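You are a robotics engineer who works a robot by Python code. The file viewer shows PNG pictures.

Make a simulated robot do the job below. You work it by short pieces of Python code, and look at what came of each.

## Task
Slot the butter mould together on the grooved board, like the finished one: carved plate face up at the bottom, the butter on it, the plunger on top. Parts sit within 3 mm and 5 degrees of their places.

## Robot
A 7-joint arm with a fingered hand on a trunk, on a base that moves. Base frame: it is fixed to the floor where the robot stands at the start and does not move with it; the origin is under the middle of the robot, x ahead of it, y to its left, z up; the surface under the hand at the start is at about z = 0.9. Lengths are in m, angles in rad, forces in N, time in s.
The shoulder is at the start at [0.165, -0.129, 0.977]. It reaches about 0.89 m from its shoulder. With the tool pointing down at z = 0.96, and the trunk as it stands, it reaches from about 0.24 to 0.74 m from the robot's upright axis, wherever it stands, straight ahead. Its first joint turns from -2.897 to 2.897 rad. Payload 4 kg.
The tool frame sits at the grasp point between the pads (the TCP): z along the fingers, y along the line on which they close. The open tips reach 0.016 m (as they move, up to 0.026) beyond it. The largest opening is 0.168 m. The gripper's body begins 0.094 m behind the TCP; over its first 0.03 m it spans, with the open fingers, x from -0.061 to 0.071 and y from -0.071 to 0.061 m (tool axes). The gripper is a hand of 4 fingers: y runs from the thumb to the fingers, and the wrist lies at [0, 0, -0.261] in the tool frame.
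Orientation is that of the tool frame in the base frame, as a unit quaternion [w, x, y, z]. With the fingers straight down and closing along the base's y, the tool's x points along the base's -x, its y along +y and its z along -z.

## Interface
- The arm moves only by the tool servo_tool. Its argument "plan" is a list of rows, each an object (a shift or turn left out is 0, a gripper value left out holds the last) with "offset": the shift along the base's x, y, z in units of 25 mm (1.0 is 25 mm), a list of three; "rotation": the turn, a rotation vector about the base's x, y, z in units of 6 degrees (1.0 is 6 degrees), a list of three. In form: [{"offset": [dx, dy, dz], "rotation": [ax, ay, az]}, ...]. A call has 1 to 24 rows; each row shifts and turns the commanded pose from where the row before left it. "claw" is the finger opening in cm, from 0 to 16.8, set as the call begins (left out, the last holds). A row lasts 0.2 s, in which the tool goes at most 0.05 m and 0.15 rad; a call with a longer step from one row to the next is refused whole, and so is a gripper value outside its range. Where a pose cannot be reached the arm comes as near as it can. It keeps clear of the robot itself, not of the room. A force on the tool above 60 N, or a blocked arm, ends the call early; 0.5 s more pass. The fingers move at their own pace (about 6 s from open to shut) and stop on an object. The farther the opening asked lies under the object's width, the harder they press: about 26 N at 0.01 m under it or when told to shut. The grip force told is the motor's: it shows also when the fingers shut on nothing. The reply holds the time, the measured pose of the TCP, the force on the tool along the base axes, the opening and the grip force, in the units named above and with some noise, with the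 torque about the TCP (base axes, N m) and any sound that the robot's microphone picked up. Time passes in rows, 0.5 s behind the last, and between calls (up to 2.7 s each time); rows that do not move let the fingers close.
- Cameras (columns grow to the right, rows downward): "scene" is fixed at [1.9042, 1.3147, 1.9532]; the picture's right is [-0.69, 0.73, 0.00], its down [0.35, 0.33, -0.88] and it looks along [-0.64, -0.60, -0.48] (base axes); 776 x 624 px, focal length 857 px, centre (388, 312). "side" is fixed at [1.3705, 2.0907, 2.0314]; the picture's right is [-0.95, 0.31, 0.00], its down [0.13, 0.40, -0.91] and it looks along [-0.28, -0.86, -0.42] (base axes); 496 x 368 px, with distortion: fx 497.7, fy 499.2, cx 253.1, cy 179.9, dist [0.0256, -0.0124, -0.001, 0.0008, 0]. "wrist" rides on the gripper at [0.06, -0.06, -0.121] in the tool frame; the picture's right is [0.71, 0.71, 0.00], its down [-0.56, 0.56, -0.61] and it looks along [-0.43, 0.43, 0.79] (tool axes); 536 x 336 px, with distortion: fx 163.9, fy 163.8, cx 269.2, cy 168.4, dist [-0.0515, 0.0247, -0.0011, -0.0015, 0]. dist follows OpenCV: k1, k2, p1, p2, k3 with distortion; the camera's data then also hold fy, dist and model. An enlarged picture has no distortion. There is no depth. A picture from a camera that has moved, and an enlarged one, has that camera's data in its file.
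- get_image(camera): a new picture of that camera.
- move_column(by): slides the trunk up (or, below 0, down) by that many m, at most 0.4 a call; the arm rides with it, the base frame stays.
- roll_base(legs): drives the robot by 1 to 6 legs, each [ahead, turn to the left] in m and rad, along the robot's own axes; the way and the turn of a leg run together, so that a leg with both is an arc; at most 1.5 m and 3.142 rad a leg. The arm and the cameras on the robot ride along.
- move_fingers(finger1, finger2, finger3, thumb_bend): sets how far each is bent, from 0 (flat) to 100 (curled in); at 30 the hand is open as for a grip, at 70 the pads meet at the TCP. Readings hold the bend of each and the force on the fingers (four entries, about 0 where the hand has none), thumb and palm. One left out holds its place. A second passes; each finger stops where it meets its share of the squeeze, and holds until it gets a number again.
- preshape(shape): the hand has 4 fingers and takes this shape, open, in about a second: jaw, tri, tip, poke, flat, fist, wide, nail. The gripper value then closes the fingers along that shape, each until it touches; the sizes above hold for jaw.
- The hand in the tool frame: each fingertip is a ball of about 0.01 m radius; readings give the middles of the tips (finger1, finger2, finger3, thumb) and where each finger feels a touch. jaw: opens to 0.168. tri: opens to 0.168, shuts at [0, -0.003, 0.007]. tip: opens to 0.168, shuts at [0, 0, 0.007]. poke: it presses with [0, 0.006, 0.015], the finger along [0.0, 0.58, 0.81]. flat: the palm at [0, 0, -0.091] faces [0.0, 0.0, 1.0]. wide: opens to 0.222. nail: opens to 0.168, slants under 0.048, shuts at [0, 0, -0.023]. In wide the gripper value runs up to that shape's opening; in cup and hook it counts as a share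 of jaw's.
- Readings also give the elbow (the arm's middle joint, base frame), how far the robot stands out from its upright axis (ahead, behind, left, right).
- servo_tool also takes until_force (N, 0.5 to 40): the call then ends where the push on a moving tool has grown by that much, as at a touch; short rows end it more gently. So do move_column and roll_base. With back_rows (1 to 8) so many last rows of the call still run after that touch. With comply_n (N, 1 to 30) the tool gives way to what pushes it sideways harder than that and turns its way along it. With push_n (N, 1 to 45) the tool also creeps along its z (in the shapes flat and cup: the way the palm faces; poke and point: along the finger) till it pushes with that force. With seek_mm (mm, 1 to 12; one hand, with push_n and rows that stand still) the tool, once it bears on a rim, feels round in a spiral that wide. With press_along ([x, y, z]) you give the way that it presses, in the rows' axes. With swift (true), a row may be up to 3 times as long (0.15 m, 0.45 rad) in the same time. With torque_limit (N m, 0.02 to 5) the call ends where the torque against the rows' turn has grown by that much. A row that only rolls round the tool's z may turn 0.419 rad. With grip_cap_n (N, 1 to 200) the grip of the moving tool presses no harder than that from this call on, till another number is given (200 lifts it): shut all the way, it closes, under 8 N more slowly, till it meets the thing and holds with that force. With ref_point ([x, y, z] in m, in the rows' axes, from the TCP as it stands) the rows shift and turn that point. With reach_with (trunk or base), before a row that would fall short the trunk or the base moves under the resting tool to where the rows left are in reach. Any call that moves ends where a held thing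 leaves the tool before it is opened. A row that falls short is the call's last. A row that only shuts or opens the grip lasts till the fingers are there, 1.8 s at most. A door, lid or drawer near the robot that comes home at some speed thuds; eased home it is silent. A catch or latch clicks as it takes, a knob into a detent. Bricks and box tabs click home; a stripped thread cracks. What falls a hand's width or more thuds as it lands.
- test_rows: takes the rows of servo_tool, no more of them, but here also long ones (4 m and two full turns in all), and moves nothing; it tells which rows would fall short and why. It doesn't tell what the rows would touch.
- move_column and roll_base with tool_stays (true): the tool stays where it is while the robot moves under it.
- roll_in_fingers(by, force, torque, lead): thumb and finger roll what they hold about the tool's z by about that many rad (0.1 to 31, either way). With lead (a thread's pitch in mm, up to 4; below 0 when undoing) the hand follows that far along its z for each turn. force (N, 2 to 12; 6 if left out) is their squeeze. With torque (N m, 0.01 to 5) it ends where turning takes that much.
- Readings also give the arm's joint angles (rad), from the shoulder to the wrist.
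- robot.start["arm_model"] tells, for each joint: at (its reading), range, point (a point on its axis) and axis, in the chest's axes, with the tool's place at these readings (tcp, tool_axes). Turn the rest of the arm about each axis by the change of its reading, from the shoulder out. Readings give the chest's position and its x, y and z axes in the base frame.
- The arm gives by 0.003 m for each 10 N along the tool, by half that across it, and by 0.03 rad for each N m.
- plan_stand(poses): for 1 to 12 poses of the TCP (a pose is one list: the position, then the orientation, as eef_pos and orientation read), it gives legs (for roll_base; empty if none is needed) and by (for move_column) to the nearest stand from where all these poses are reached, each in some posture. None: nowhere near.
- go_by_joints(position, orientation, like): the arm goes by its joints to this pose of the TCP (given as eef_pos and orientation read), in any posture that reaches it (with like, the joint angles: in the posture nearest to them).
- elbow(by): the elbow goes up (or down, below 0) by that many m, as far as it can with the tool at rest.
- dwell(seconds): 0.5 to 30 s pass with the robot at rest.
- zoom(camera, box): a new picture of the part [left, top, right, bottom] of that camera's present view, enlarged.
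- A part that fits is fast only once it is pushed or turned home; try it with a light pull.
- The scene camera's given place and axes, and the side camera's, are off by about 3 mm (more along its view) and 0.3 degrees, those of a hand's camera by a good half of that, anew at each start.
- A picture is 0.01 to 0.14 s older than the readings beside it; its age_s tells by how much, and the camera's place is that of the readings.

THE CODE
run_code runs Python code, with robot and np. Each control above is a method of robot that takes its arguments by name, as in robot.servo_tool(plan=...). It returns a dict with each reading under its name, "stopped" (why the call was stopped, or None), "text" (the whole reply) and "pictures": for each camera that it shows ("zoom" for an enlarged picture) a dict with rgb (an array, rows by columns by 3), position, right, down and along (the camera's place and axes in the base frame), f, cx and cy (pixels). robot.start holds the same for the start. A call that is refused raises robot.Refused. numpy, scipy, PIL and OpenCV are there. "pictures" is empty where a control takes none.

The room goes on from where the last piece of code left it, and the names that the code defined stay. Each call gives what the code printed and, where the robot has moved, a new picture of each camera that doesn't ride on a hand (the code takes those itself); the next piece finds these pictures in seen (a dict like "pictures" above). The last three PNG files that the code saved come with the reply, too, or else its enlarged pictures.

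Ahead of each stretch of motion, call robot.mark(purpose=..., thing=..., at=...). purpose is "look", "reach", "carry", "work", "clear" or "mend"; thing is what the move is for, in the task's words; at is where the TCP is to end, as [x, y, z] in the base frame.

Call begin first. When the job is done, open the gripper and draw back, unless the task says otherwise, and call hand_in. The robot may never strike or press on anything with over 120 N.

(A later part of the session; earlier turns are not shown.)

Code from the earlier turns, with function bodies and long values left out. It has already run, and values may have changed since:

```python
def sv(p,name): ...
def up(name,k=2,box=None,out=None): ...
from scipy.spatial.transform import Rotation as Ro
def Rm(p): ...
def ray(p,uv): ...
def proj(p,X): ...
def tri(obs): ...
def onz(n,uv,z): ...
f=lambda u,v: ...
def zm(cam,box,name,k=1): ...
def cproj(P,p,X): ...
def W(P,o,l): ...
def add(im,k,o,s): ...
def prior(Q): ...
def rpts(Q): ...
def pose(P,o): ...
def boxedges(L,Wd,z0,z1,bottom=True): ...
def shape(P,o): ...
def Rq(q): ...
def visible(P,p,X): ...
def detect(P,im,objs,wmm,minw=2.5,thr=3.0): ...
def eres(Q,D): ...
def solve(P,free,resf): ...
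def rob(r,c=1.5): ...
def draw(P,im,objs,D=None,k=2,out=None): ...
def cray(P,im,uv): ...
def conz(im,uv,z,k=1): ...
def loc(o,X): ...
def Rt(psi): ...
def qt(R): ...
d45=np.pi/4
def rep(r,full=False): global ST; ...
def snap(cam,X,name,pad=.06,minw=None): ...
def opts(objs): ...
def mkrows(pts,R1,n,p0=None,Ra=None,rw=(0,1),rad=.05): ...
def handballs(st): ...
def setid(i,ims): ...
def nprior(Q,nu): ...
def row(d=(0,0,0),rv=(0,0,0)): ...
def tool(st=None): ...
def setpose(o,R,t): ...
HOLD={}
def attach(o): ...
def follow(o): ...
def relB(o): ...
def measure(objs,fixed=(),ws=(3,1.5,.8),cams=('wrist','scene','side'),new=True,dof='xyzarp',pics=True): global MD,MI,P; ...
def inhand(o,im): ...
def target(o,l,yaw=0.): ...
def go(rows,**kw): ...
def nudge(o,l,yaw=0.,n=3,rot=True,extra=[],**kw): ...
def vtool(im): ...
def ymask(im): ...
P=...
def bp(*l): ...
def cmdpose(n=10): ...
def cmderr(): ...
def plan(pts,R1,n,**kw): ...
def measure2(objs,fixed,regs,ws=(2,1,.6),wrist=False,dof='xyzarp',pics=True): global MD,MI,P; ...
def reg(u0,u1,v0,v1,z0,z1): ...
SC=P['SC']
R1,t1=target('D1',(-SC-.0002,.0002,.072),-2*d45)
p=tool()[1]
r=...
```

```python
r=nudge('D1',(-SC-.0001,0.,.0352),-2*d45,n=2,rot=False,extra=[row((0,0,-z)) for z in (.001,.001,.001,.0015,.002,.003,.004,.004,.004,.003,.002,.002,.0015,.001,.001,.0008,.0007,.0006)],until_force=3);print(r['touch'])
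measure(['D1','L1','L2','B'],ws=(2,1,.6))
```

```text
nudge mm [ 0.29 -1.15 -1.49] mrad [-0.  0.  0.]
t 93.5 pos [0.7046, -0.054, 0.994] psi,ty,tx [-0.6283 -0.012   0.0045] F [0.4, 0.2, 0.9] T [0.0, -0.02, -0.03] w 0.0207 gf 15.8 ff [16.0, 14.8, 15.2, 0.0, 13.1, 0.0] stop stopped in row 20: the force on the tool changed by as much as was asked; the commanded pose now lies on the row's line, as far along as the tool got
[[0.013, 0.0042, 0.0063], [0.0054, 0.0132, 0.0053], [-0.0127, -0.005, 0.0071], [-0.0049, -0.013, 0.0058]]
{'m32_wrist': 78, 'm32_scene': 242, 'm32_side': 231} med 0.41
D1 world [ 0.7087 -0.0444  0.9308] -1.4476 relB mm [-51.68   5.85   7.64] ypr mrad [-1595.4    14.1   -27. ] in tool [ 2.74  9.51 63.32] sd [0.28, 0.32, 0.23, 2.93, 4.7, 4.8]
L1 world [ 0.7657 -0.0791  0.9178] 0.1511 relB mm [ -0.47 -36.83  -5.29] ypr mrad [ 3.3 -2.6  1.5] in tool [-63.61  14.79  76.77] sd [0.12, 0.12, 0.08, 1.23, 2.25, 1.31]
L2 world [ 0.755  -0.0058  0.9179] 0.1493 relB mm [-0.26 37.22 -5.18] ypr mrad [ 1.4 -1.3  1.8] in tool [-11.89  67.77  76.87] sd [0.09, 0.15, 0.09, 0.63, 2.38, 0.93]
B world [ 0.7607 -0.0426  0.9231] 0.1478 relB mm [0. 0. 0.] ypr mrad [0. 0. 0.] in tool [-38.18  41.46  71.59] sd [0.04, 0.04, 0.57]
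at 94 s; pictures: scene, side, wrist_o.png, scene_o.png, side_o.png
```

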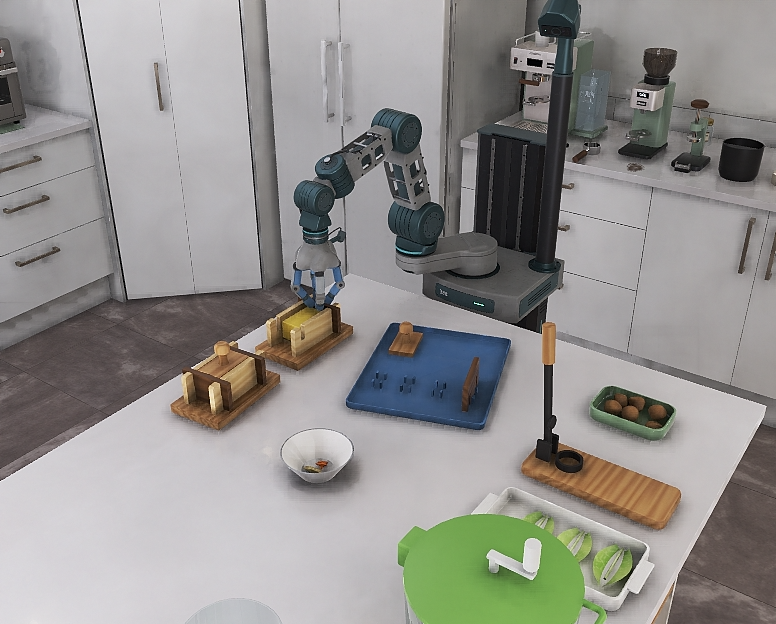

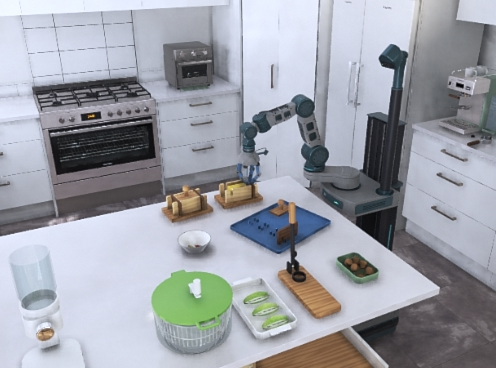

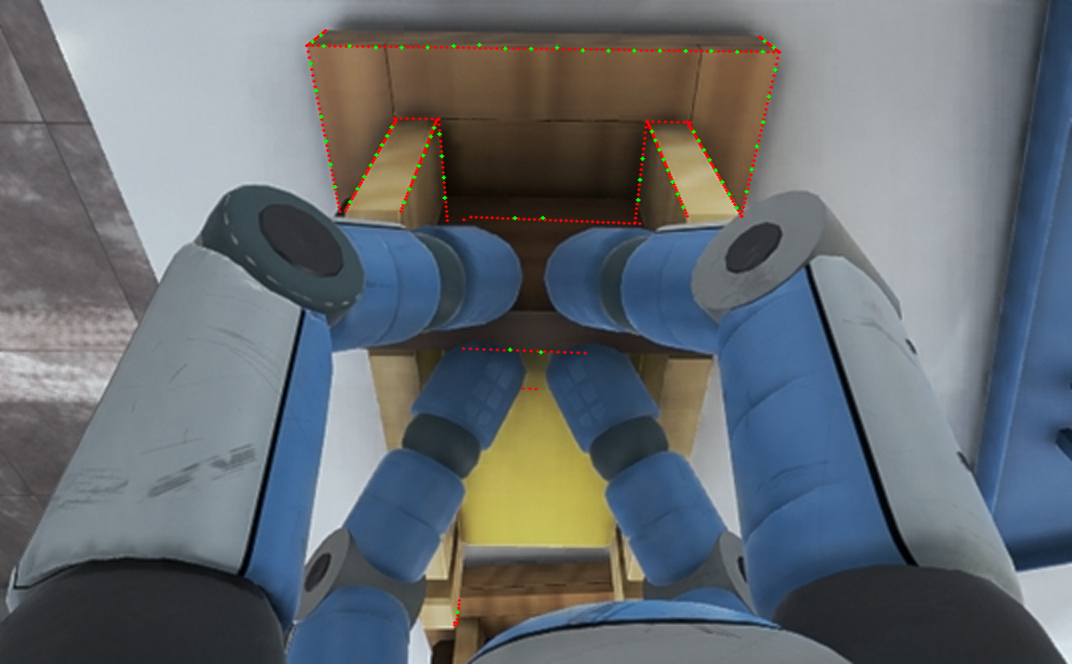

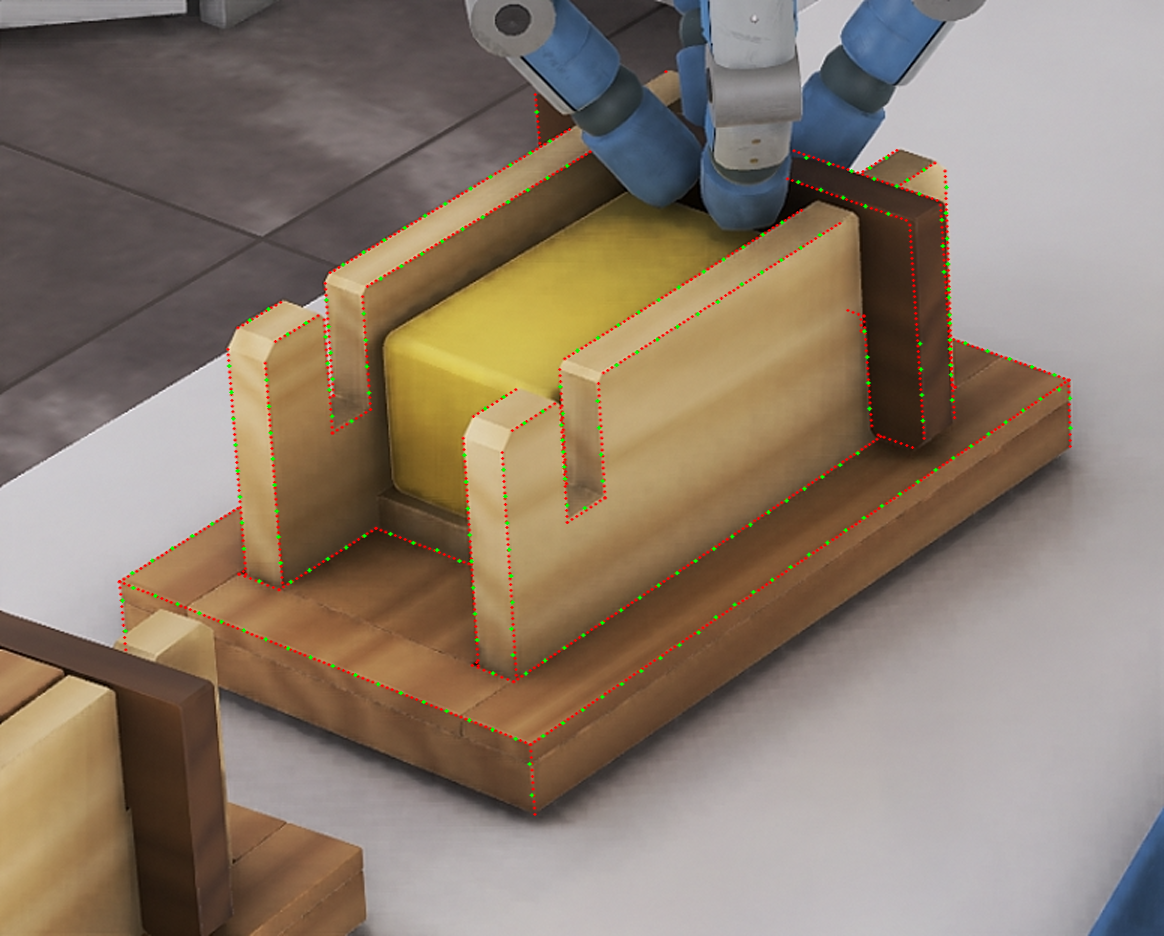

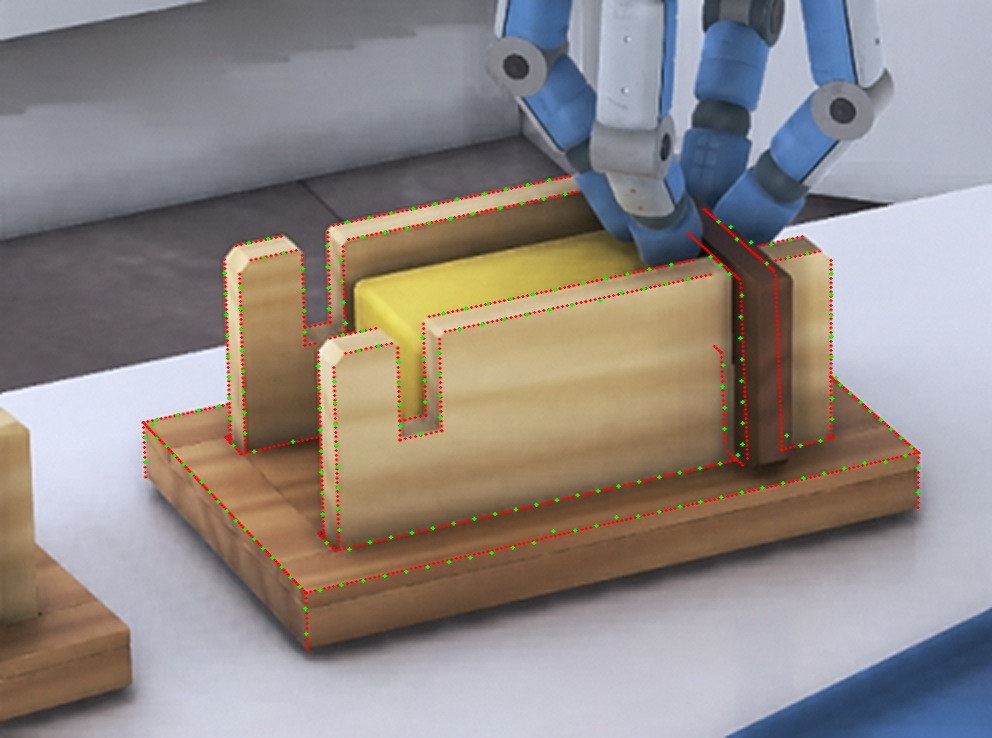

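```python
def place(o,l,yaw=0.):
    Rb,tb=pose(P,'B');setpose(o,Rb@Ro.from_rotvec([0,0,yaw]).as_matrix(),tb+Rb@np.array(l,float))
p=tool()[1]
robot.mark(purpose='clear',thing='dark end of the butter mould',at=[p[0],p[1],p[2]+.018])
r=rep(robot.servo_tool(plan=[row((0,0,z)) for z in (.0004,.0005,.0006,.0015,.004,.006,.005)],claw=3.1))
place('D1',(-SC,0,.0006),-2*d45)
measure(['D1','L1','L2','B'],ws=(1.2,.6),cams=('scene','side'))
```

```text
t 95.9 pos [0.7037, -0.0536, 1.0108] psi,ty,tx [-0.6283 -0.0132  0.0083] F [-0.5, -0.2, 1.0] T [0.02, -0.02, 0.0] w 0.033 gf 0.0 ff [0.0, 0.0, 0.0, 0.1, 0.1, 0.1] stop None
{'m33_scene': 254, 'm33_side': 248} med 0.4
D1 world [ 0.7052 -0.0509  0.9241] -1.426 relB mm [-56.36  -0.14   0.97] ypr mrad [-1573.9    -4.      1.9] in tool [ 0.86  1.79 86.73] sd [0.19, 0.18, 0.2, 2.52, 3.16, 2.93]
L1 world [ 0.7657 -0.0793  0.9177] 0.1512 relB mm [ -0.75 -37.09  -5.38] ypr mrad [ 3.3 -2.3 -1. ] in tool [-64.67  14.29  93.65] sd [0.13, 0.21, 0.13, 2.11, 2.73, 1.74]
L2 world [ 0.755  -0.0065  0.9178] 0.1509 relB mm [-0.55 36.46 -5.35] ypr mrad [ 3.  -1.6 -6.6] in tool [-13.29  66.91  94.08] sd [0.09, 0.18, 0.09, 0.67, 2.78, 0.92]
B world [ 0.7609 -0.0425  0.9231] 0.1479 relB mm [0. 0. 0.] ypr mrad [0. 0. 0.] in tool [-39.26  41.36  88.51] sd [0.04, 0.04, 0.62]
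at 96 s; pictures: scene, side, scene_o.png, side_o.png
```

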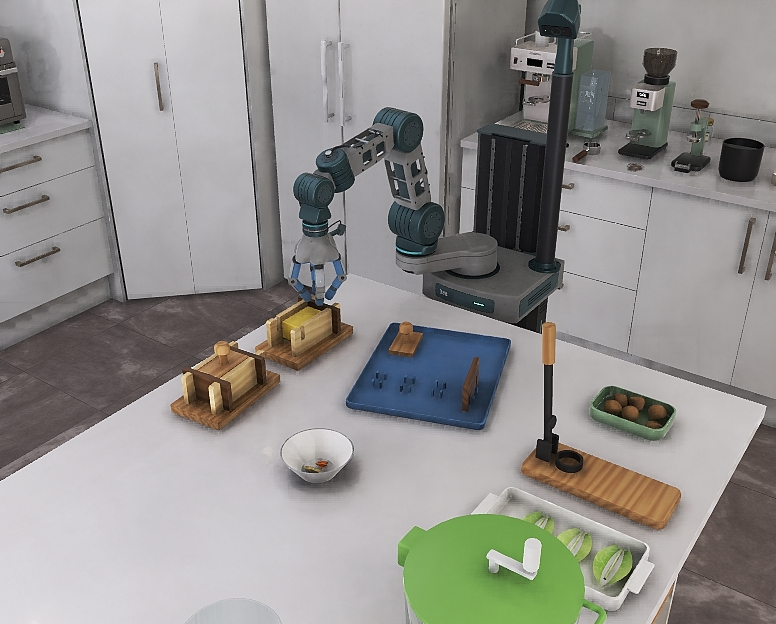

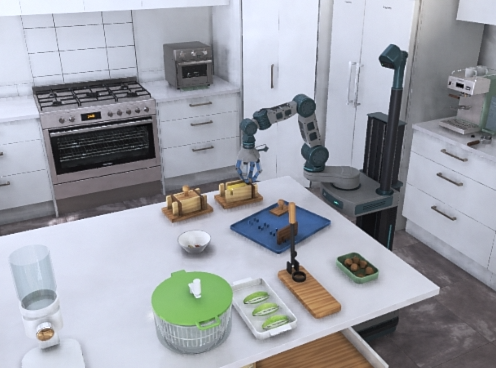

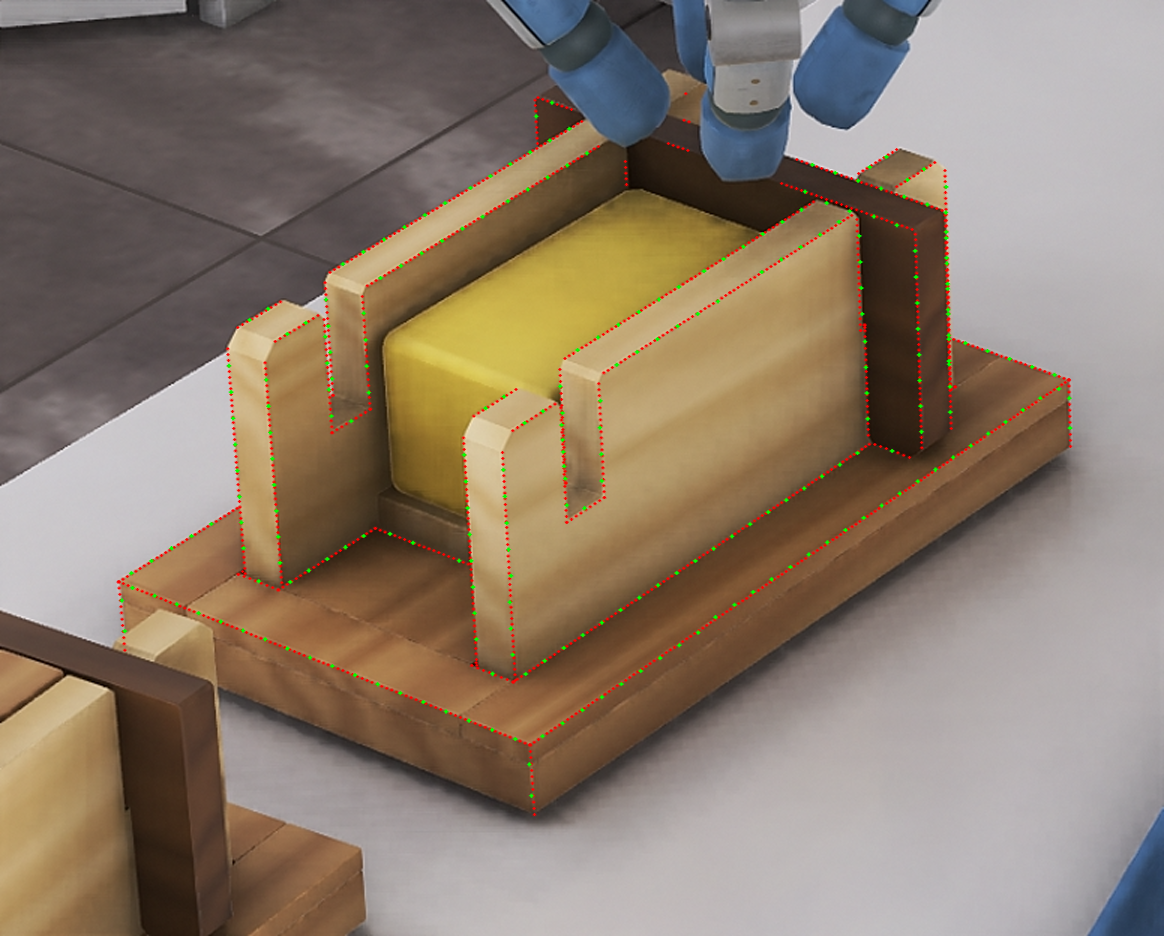

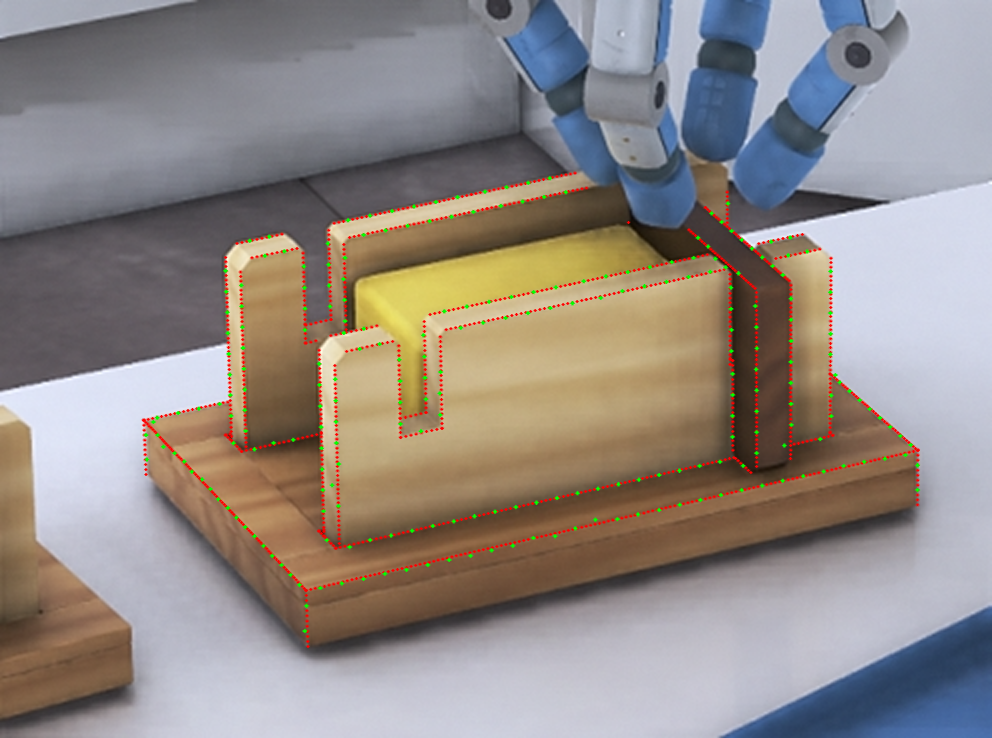

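```python
p=tool()[1];t1=np.array([P['D2x']-.0002,P['D2y'],P['zf']+P['DH']+.0046]);R1=Rt(P['D2a']-d45)
robot.mark(purpose='reach',thing='second dark end of the butter mould',at=list(t1))
r=go(plan([[p[0],p[1]+.005,1.036],[t1[0],t1[1],1.033],t1],R1,19,rw=(0,.8),rad=[.02,.025]),claw=4.4)
print(t1,P['D2a']-d45,r['joint angles'])
measure(['D2'],dof='xya')
```

```text
max step 0.037 m 0.023 rad
t 100.0 pos [0.6713, 0.3892, 0.9757] psi,ty,tx [-0.3112  0.     -0.    ] F [0.1, -0.1, -0.6] T [-0.01, 0.02, 0.01] w 0.0466 gf 0.1 ff [0.0, 0.1, 0.0, 0.0, 0.1, 0.0] stop None
[0.67042524 0.38887286 0.97590798] -0.3133268580170876 [-0.145, -0.527, 0.56, 1.354, 0.002, 1.229, -0.452]
{'m34_wrist': 34, 'm34_scene': 55, 'm34_side': 45} med 0.4
D2 world [0.6706 0.3888 0.9061] 0.472 relB mm [-25.83 439.84 -17.06] ypr mrad [324.2   0.    0. ] in tool [ 0.55 -0.64 69.63] sd [0.06, 0.05, 0.63]
at 100 s; pictures: scene, side, wrist_o.png, scene_o.png, side_o.png
```

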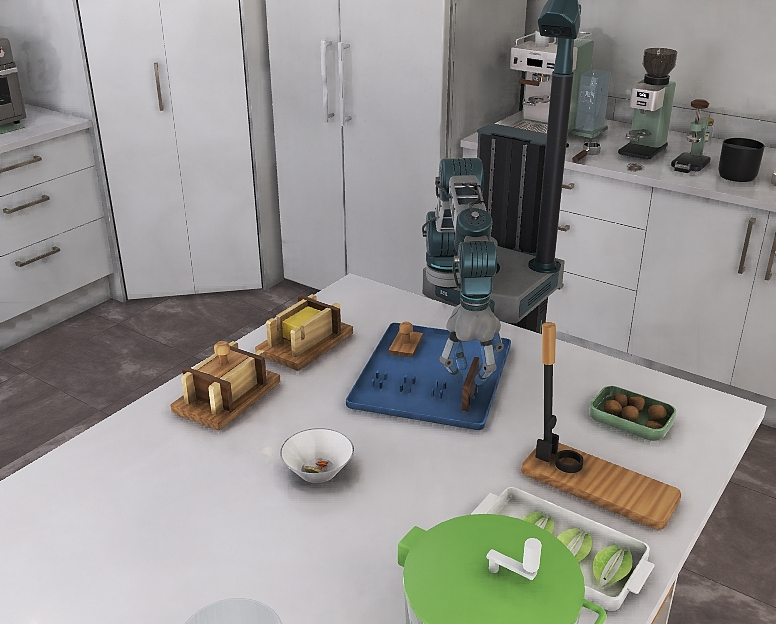

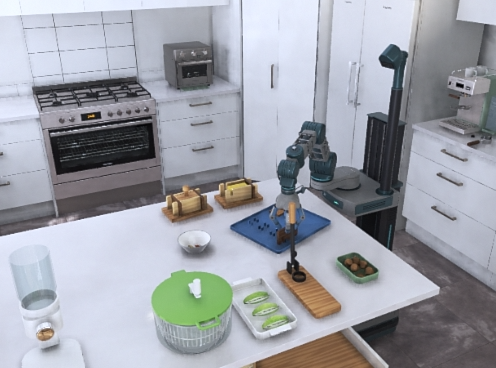

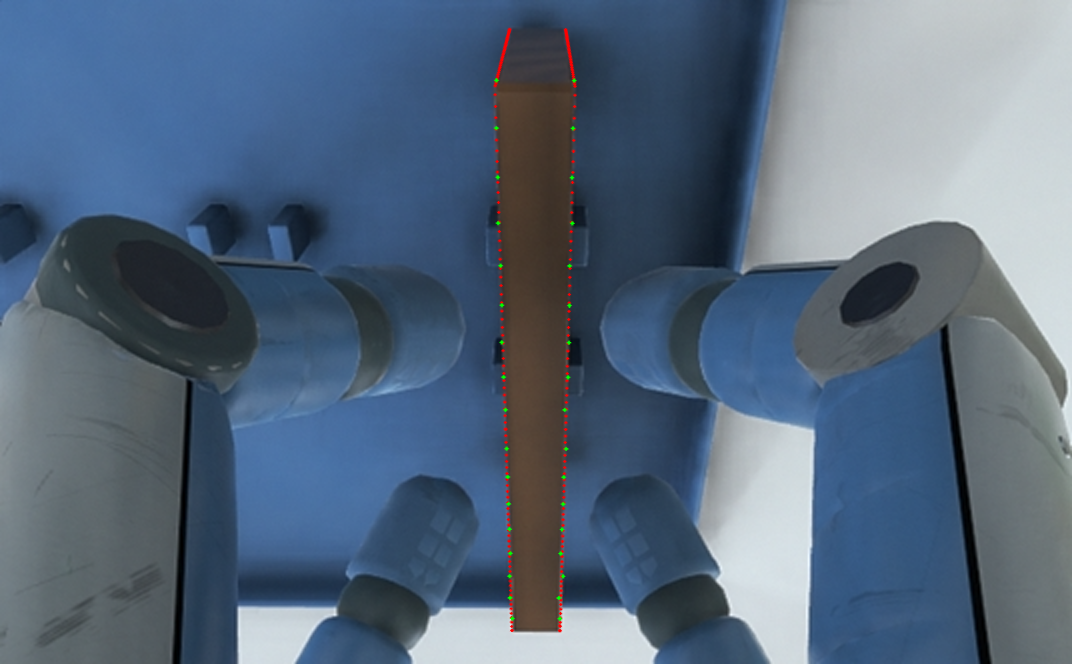

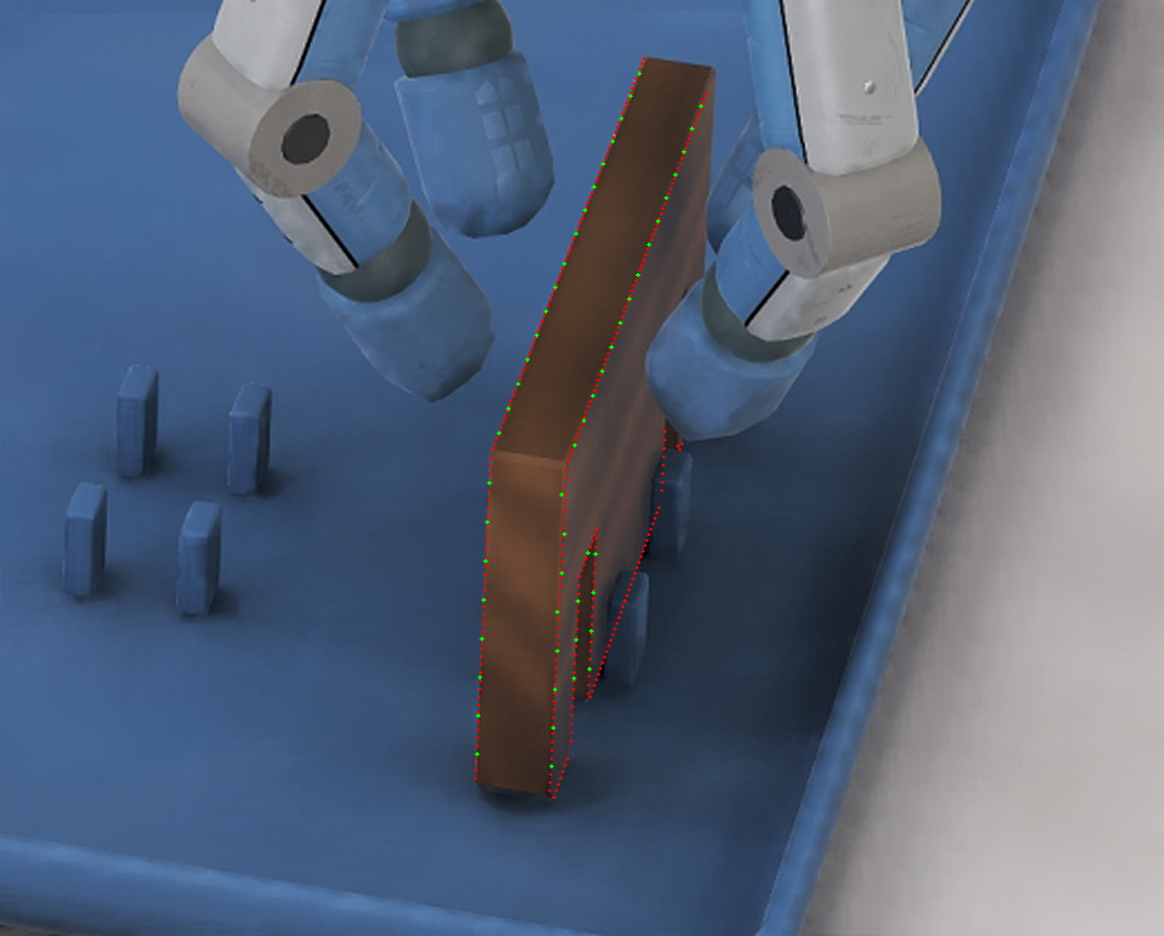

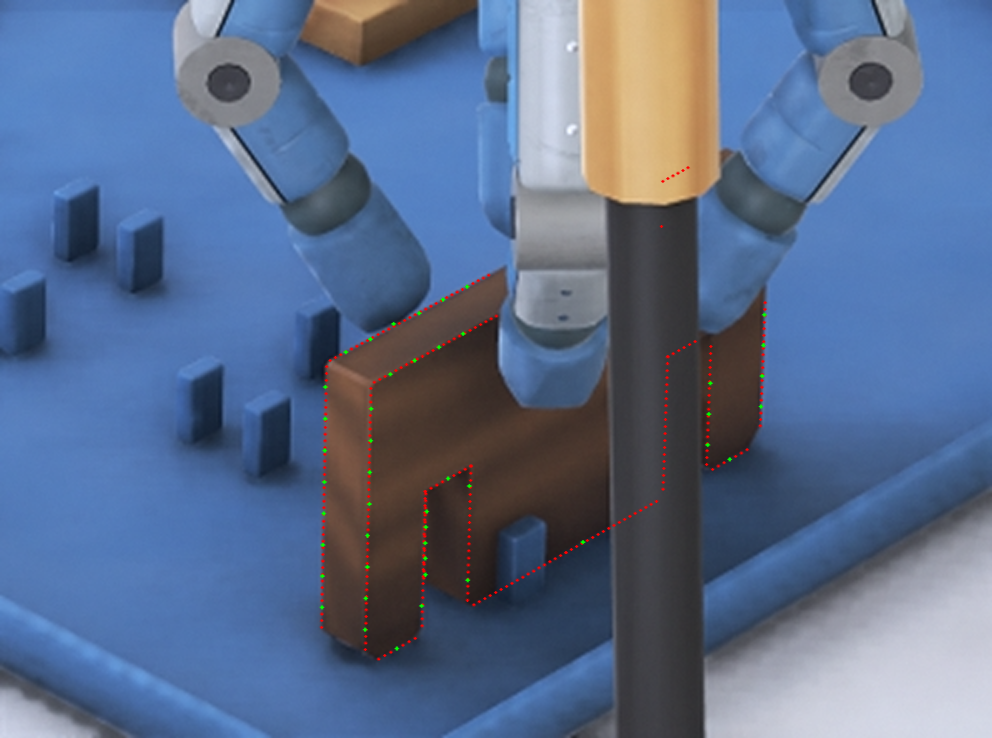

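```python
r=rep(robot.servo_tool(plan=[row()]*5,claw=0.8,grip_cap_n=16));print(r['touch'])
assert np.array(r['finger forces'])[[0,1,2,4]].min()>8
measure(['D2'],pics=False);attach('D2')
assert HOLD['D2'][1][2]<.0712 and abs(P['D2r'])<.06
R1,t1=target('D2',(SC-.0002,-.0008,.072),2*d45);p=tool()[1];print(t1)
robot.mark(purpose='carry',thing='second dark end of the butter mould',at=list(target('D2',(SC,0,0),2*d45)[1]))
r=go(plan([[p[0],p[1],1.07],[t1[0],t1[1],1.086],t1],R1,24,rw=(.1,.9),rad=[.055,.015]))
follow('D2');measure(['D2'],['L1','L2','B'],ws=(3,1.5,.8))
```

```text
t 101.8 pos [0.6713, 0.3891, 0.9759] psi,ty,tx [-0.3132  0.0023 -0.0017] F [-0.9, 0.9, 0.4] T [0.01, 0.0, -0.01] w 0.0249 gf 16.1 ff [14.1, 12.2, 13.1, 0.0, 13.0, 0.0] stop None
[[0.013, -0.0049, 0.0047], [-0.0049, 0.0126, 0.0046], [-0.0133, 0.0049, 0.0045], [0.0049, -0.0138, 0.0053]]
{'m35_wrist': 18, 'm35_scene': 35, 'm35_side': 48} med 0.33
D2 world [0.6712 0.388  0.9079] 0.4798 relB mm [-25.32 439.05 -15.21] ypr mrad [331.9  -3.7  -6.5] in tool [-0.34 -0.88 67.98] sd [0.09, 0.11, 0.14, 0.75, 1.44, 2.43]
[ 0.81602343 -0.03424263  1.06311113]
max step 0.032 m 0.086 rad
t 107.2 pos [0.8146, -0.0343, 1.062] psi,ty,tx [ 0.9228  0.0054 -0.0071] F [1.0, -0.2, -0.6] T [0.01, -0.01, 0.02] w 0.0249 gf 15.7 ff [13.7, 12.2, 12.9, 0.0, 12.8, 0.0] stop None
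{'m36_wrist': 140, 'm36_scene': 257, 'm36_side': 259} med 0.57
D2 world [ 0.8174 -0.036   0.9939] 1.7202 relB mm [56.81 -1.93 70.76] ypr mrad [ 1.5723e+03  1.5000e+00 -9.0000e+00] in tool [-0.94 -3.27 68.11] sd [0.08, 0.11, 0.09, 0.66, 1.68, 1.49]
at 107 s; pictures: scene, side, wrist_o.png, scene_o.png, side_o.png
```

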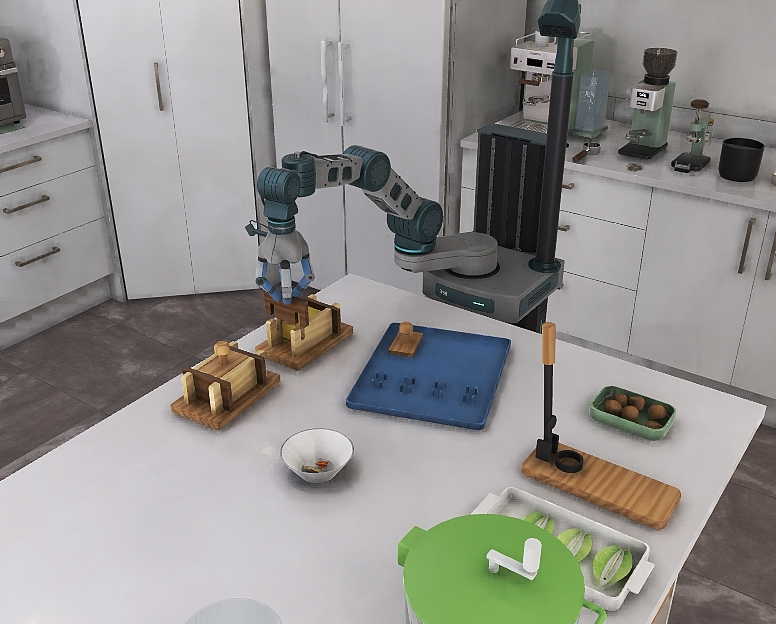

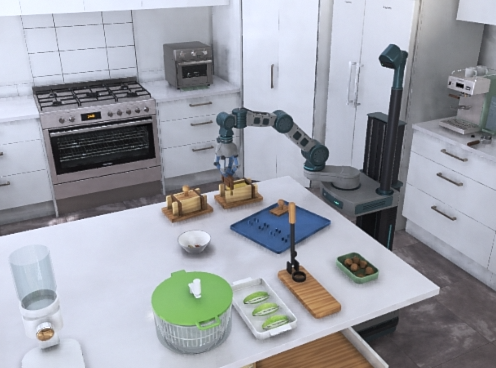

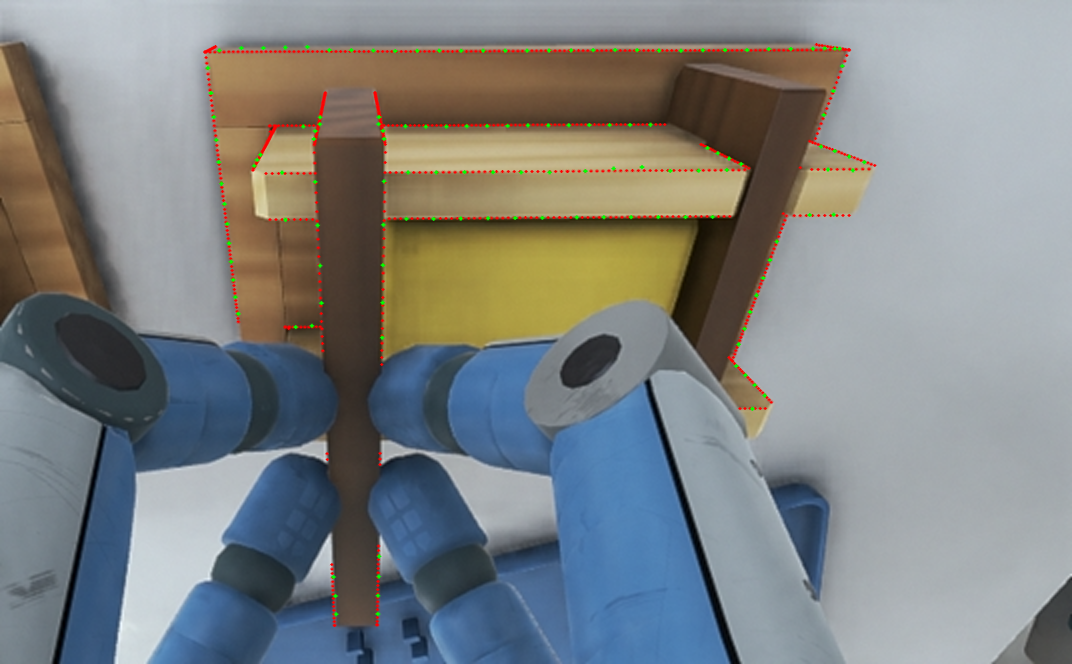

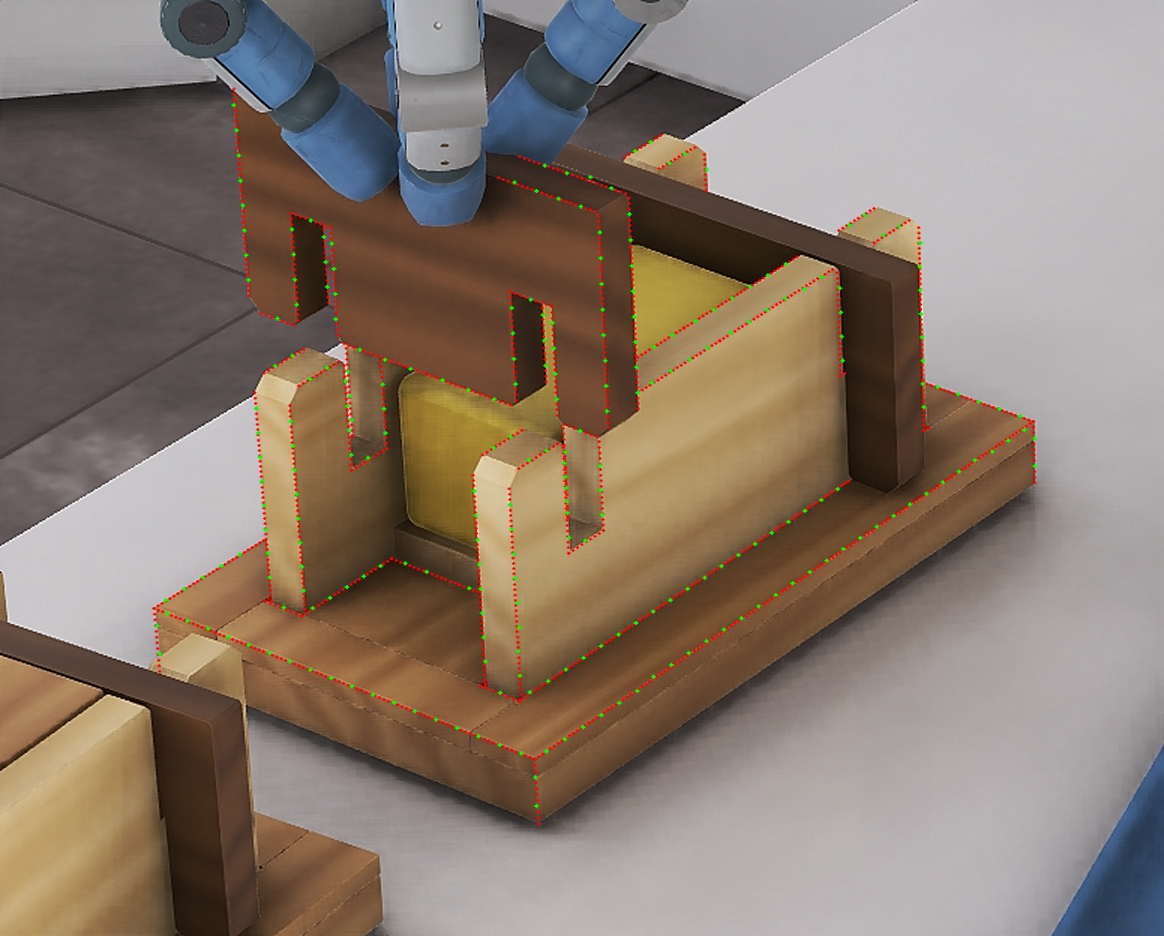

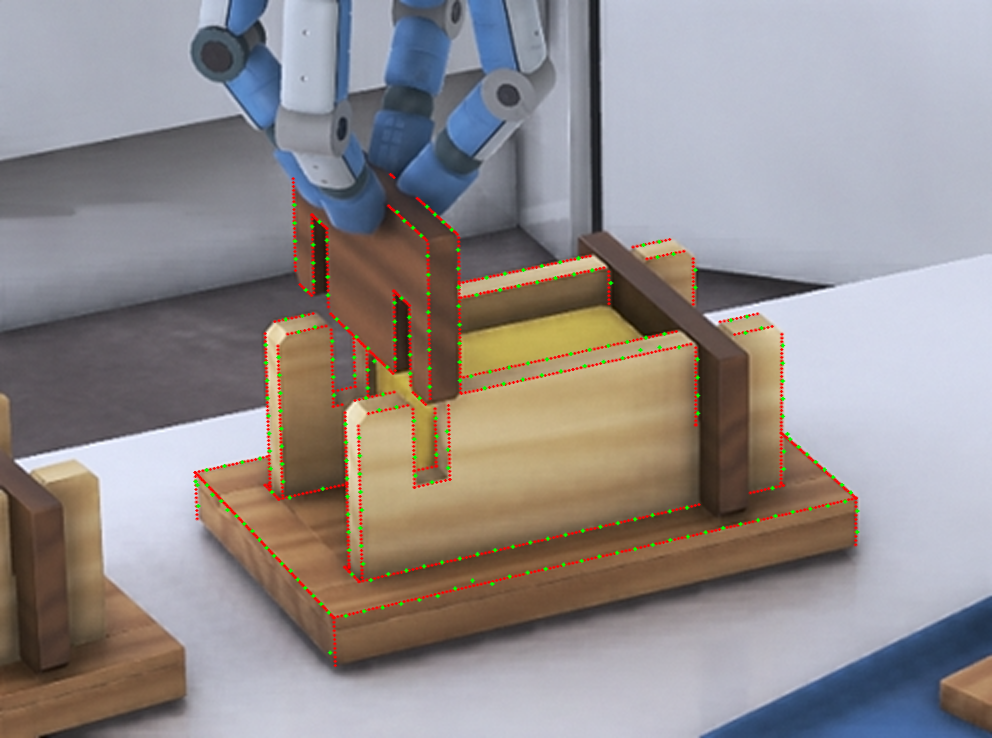

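```python
r=nudge('D2',(.0564,.0001,.068),2*d45,n=3,rot=False,extra=[row((0,0,-z)) for z in (.0015,.002,.003,.004,.005,.005,.005,.003,.002)],until_force=3)
measure(['D2'],['L1','L2','B'],ws=(1.6,1,.6))
```

```text
nudge mm [-0.7   1.94 -2.76] mrad [ 0.  0. -0.]
t 110.1 pos [0.8145, -0.0331, 1.0296] psi,ty,tx [ 0.9228  0.0081 -0.0062] F [-0.7, -0.2, -0.9] T [-0.02, -0.02, -0.02] w 0.0253 gf 16.0 ff [14.2, 12.0, 13.0, 0.0, 13.1, 0.1] stop None
{'m37_wrist': 131, 'm37_scene': 226, 'm37_side': 231} med 0.57
D2 world [ 0.8167 -0.035   0.9613] 1.7197 relB mm [56.26 -0.81 38.21] ypr mrad [1571.8    1.6   -5. ] in tool [-0.49 -3.08 68.25] sd [0.1, 0.13, 0.11, 0.76, 1.91, 1.78]
at 110 s; pictures: scene, side, wrist_o.png, scene_o.png, side_o.png
```

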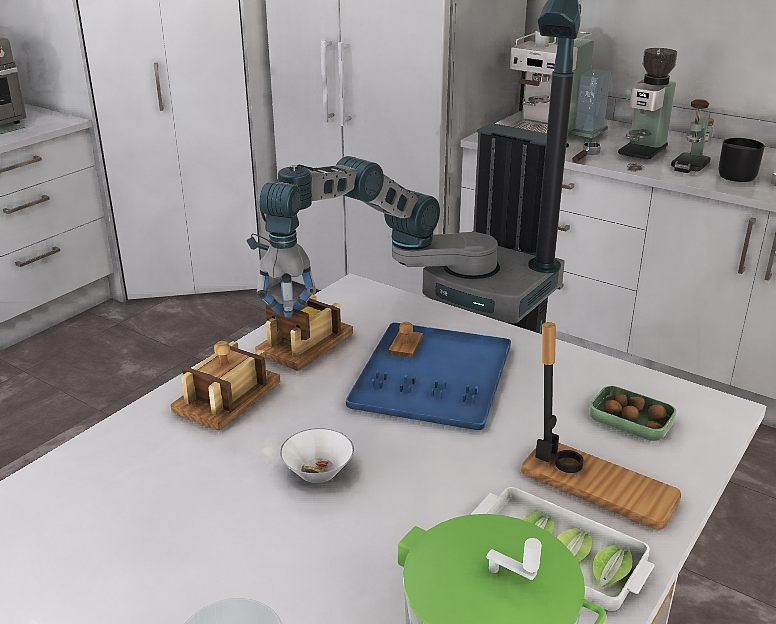

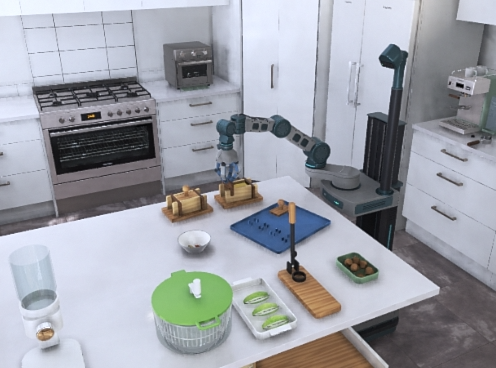

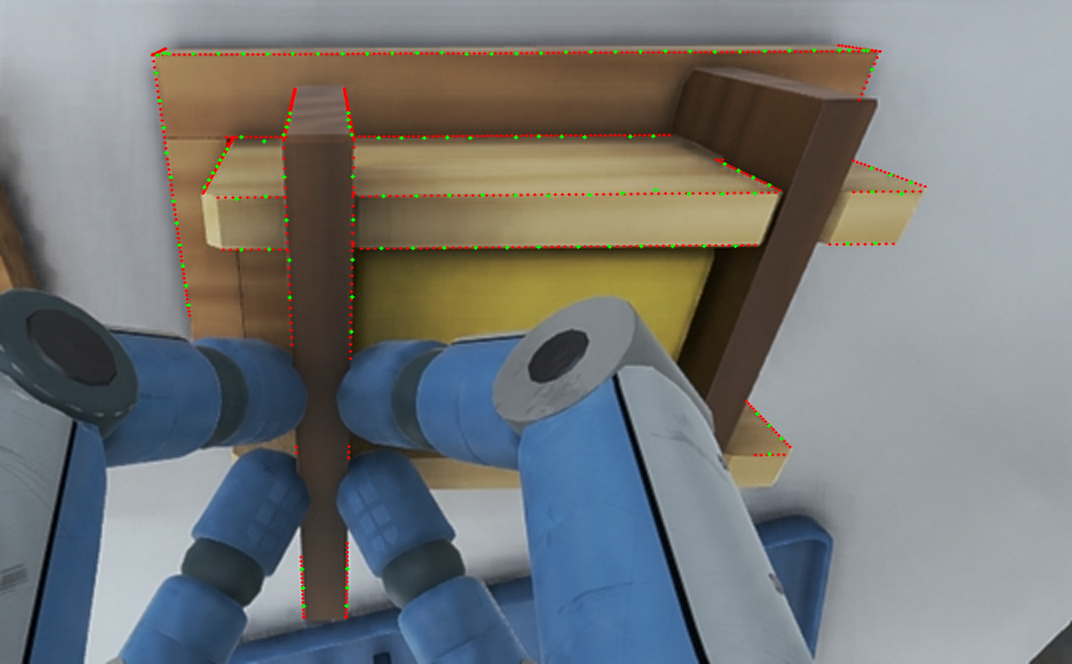

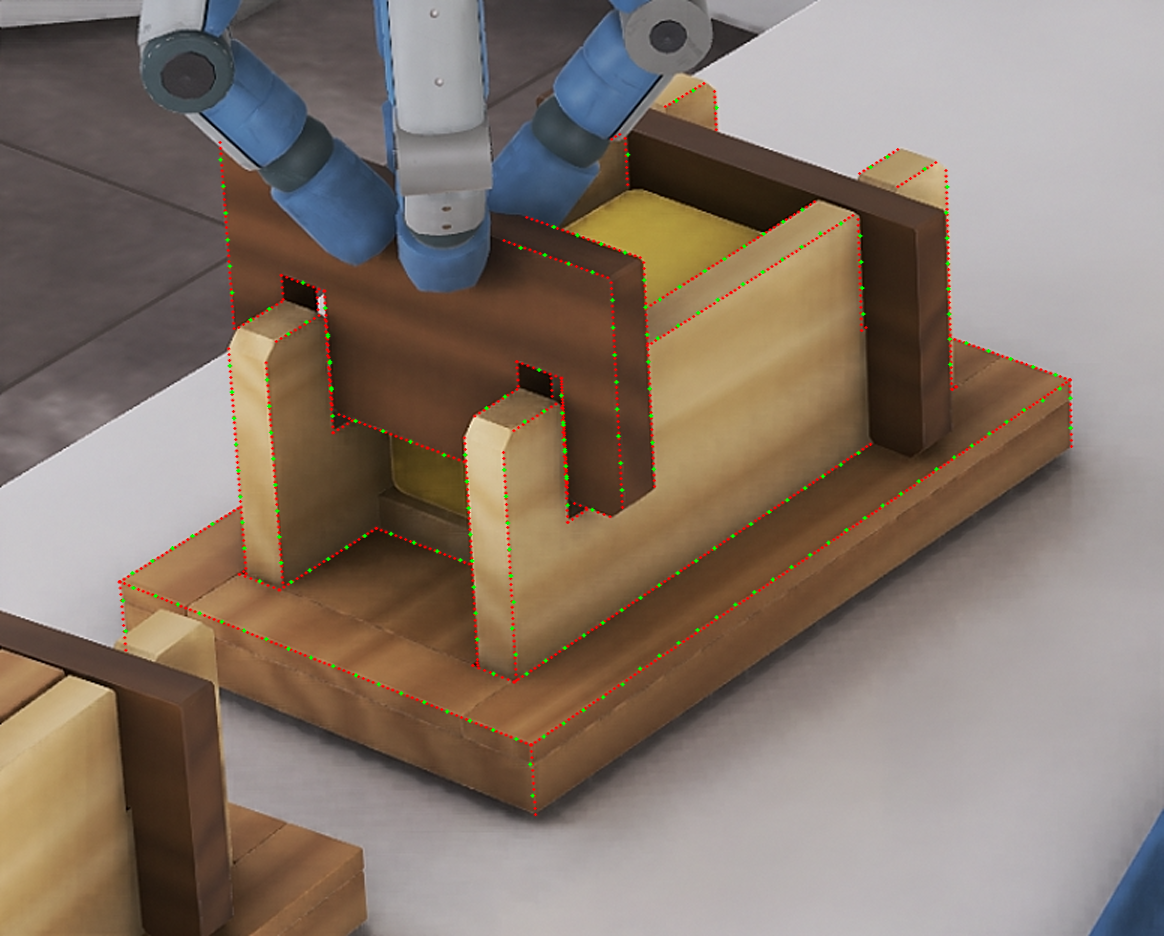

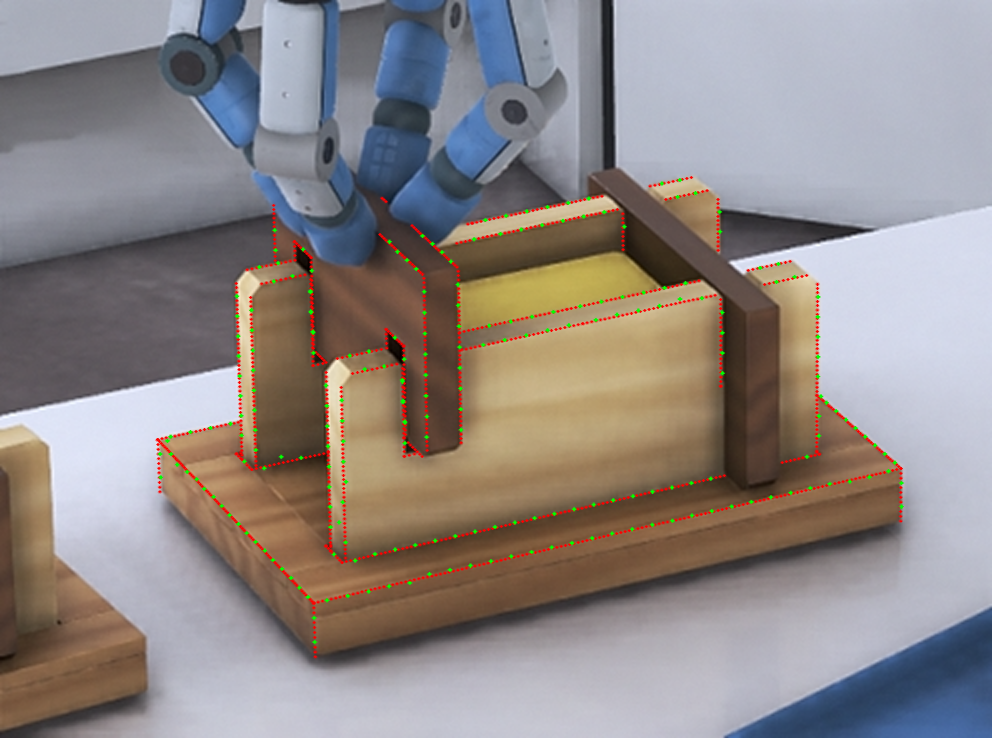

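```python
r=nudge('D2',(.0565,.0002,.0362),2*d45,n=2,rot=False,extra=[row((0,0,-z)) for z in (.0012,.001,.001,.001,.002,.003,.004,.004,.004,.003,.0015,.001,.001,.0012,.0015,.0015,.0012,.001,.0008,.0006)],until_force=3);print(r['touch'])
print(relB('D2'))
measure(['D2'],['L1','L2','B'],ws=(1.6,1,.6))
```

```text
nudge mm [ 0.09  1.04 -2.01] mrad [ 0.  0. -0.]
t 115.3 pos [0.8138, -0.0319, 0.9923] psi,ty,tx [ 0.9228  0.0081 -0.0062] F [0.2, 0.2, 0.0] T [-0.03, 0.04, 0.02] w 0.0253 gf 15.7 ff [16.2, 11.5, 12.4, 0.0, 13.9, 0.1] stop stopped in row 22: the force on the tool changed by as much as was asked; the commanded pose now lies on the row's line, as far along as the tool got
[[0.0137, -0.0043, 0.0061], [-0.0047, 0.013, 0.0052], [-0.0132, 0.0049, 0.0039], [0.0051, -0.0131, 0.0044]]
(array([0.05574703, 0.00047604, 0.00091159]), array([ 1.57183666,  0.00159522, -0.00502902]))
{'m38_wrist': 136, 'm38_scene': 198, 'm38_side': 209} med 0.73
D2 world [ 0.8162 -0.0345  0.9248] 1.7174 relB mm [55.8  -0.29  1.68] ypr mrad [ 1.5695e+03  1.1000e+00 -6.0000e+00] in tool [ 1.000e-02 -3.670e+00  6.749e+01] sd [0.11, 0.16, 0.13, 1.0, 2.23, 2.5]
at 115 s; pictures: scene, side, wrist_o.png, scene_o.png, side_o.png
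```

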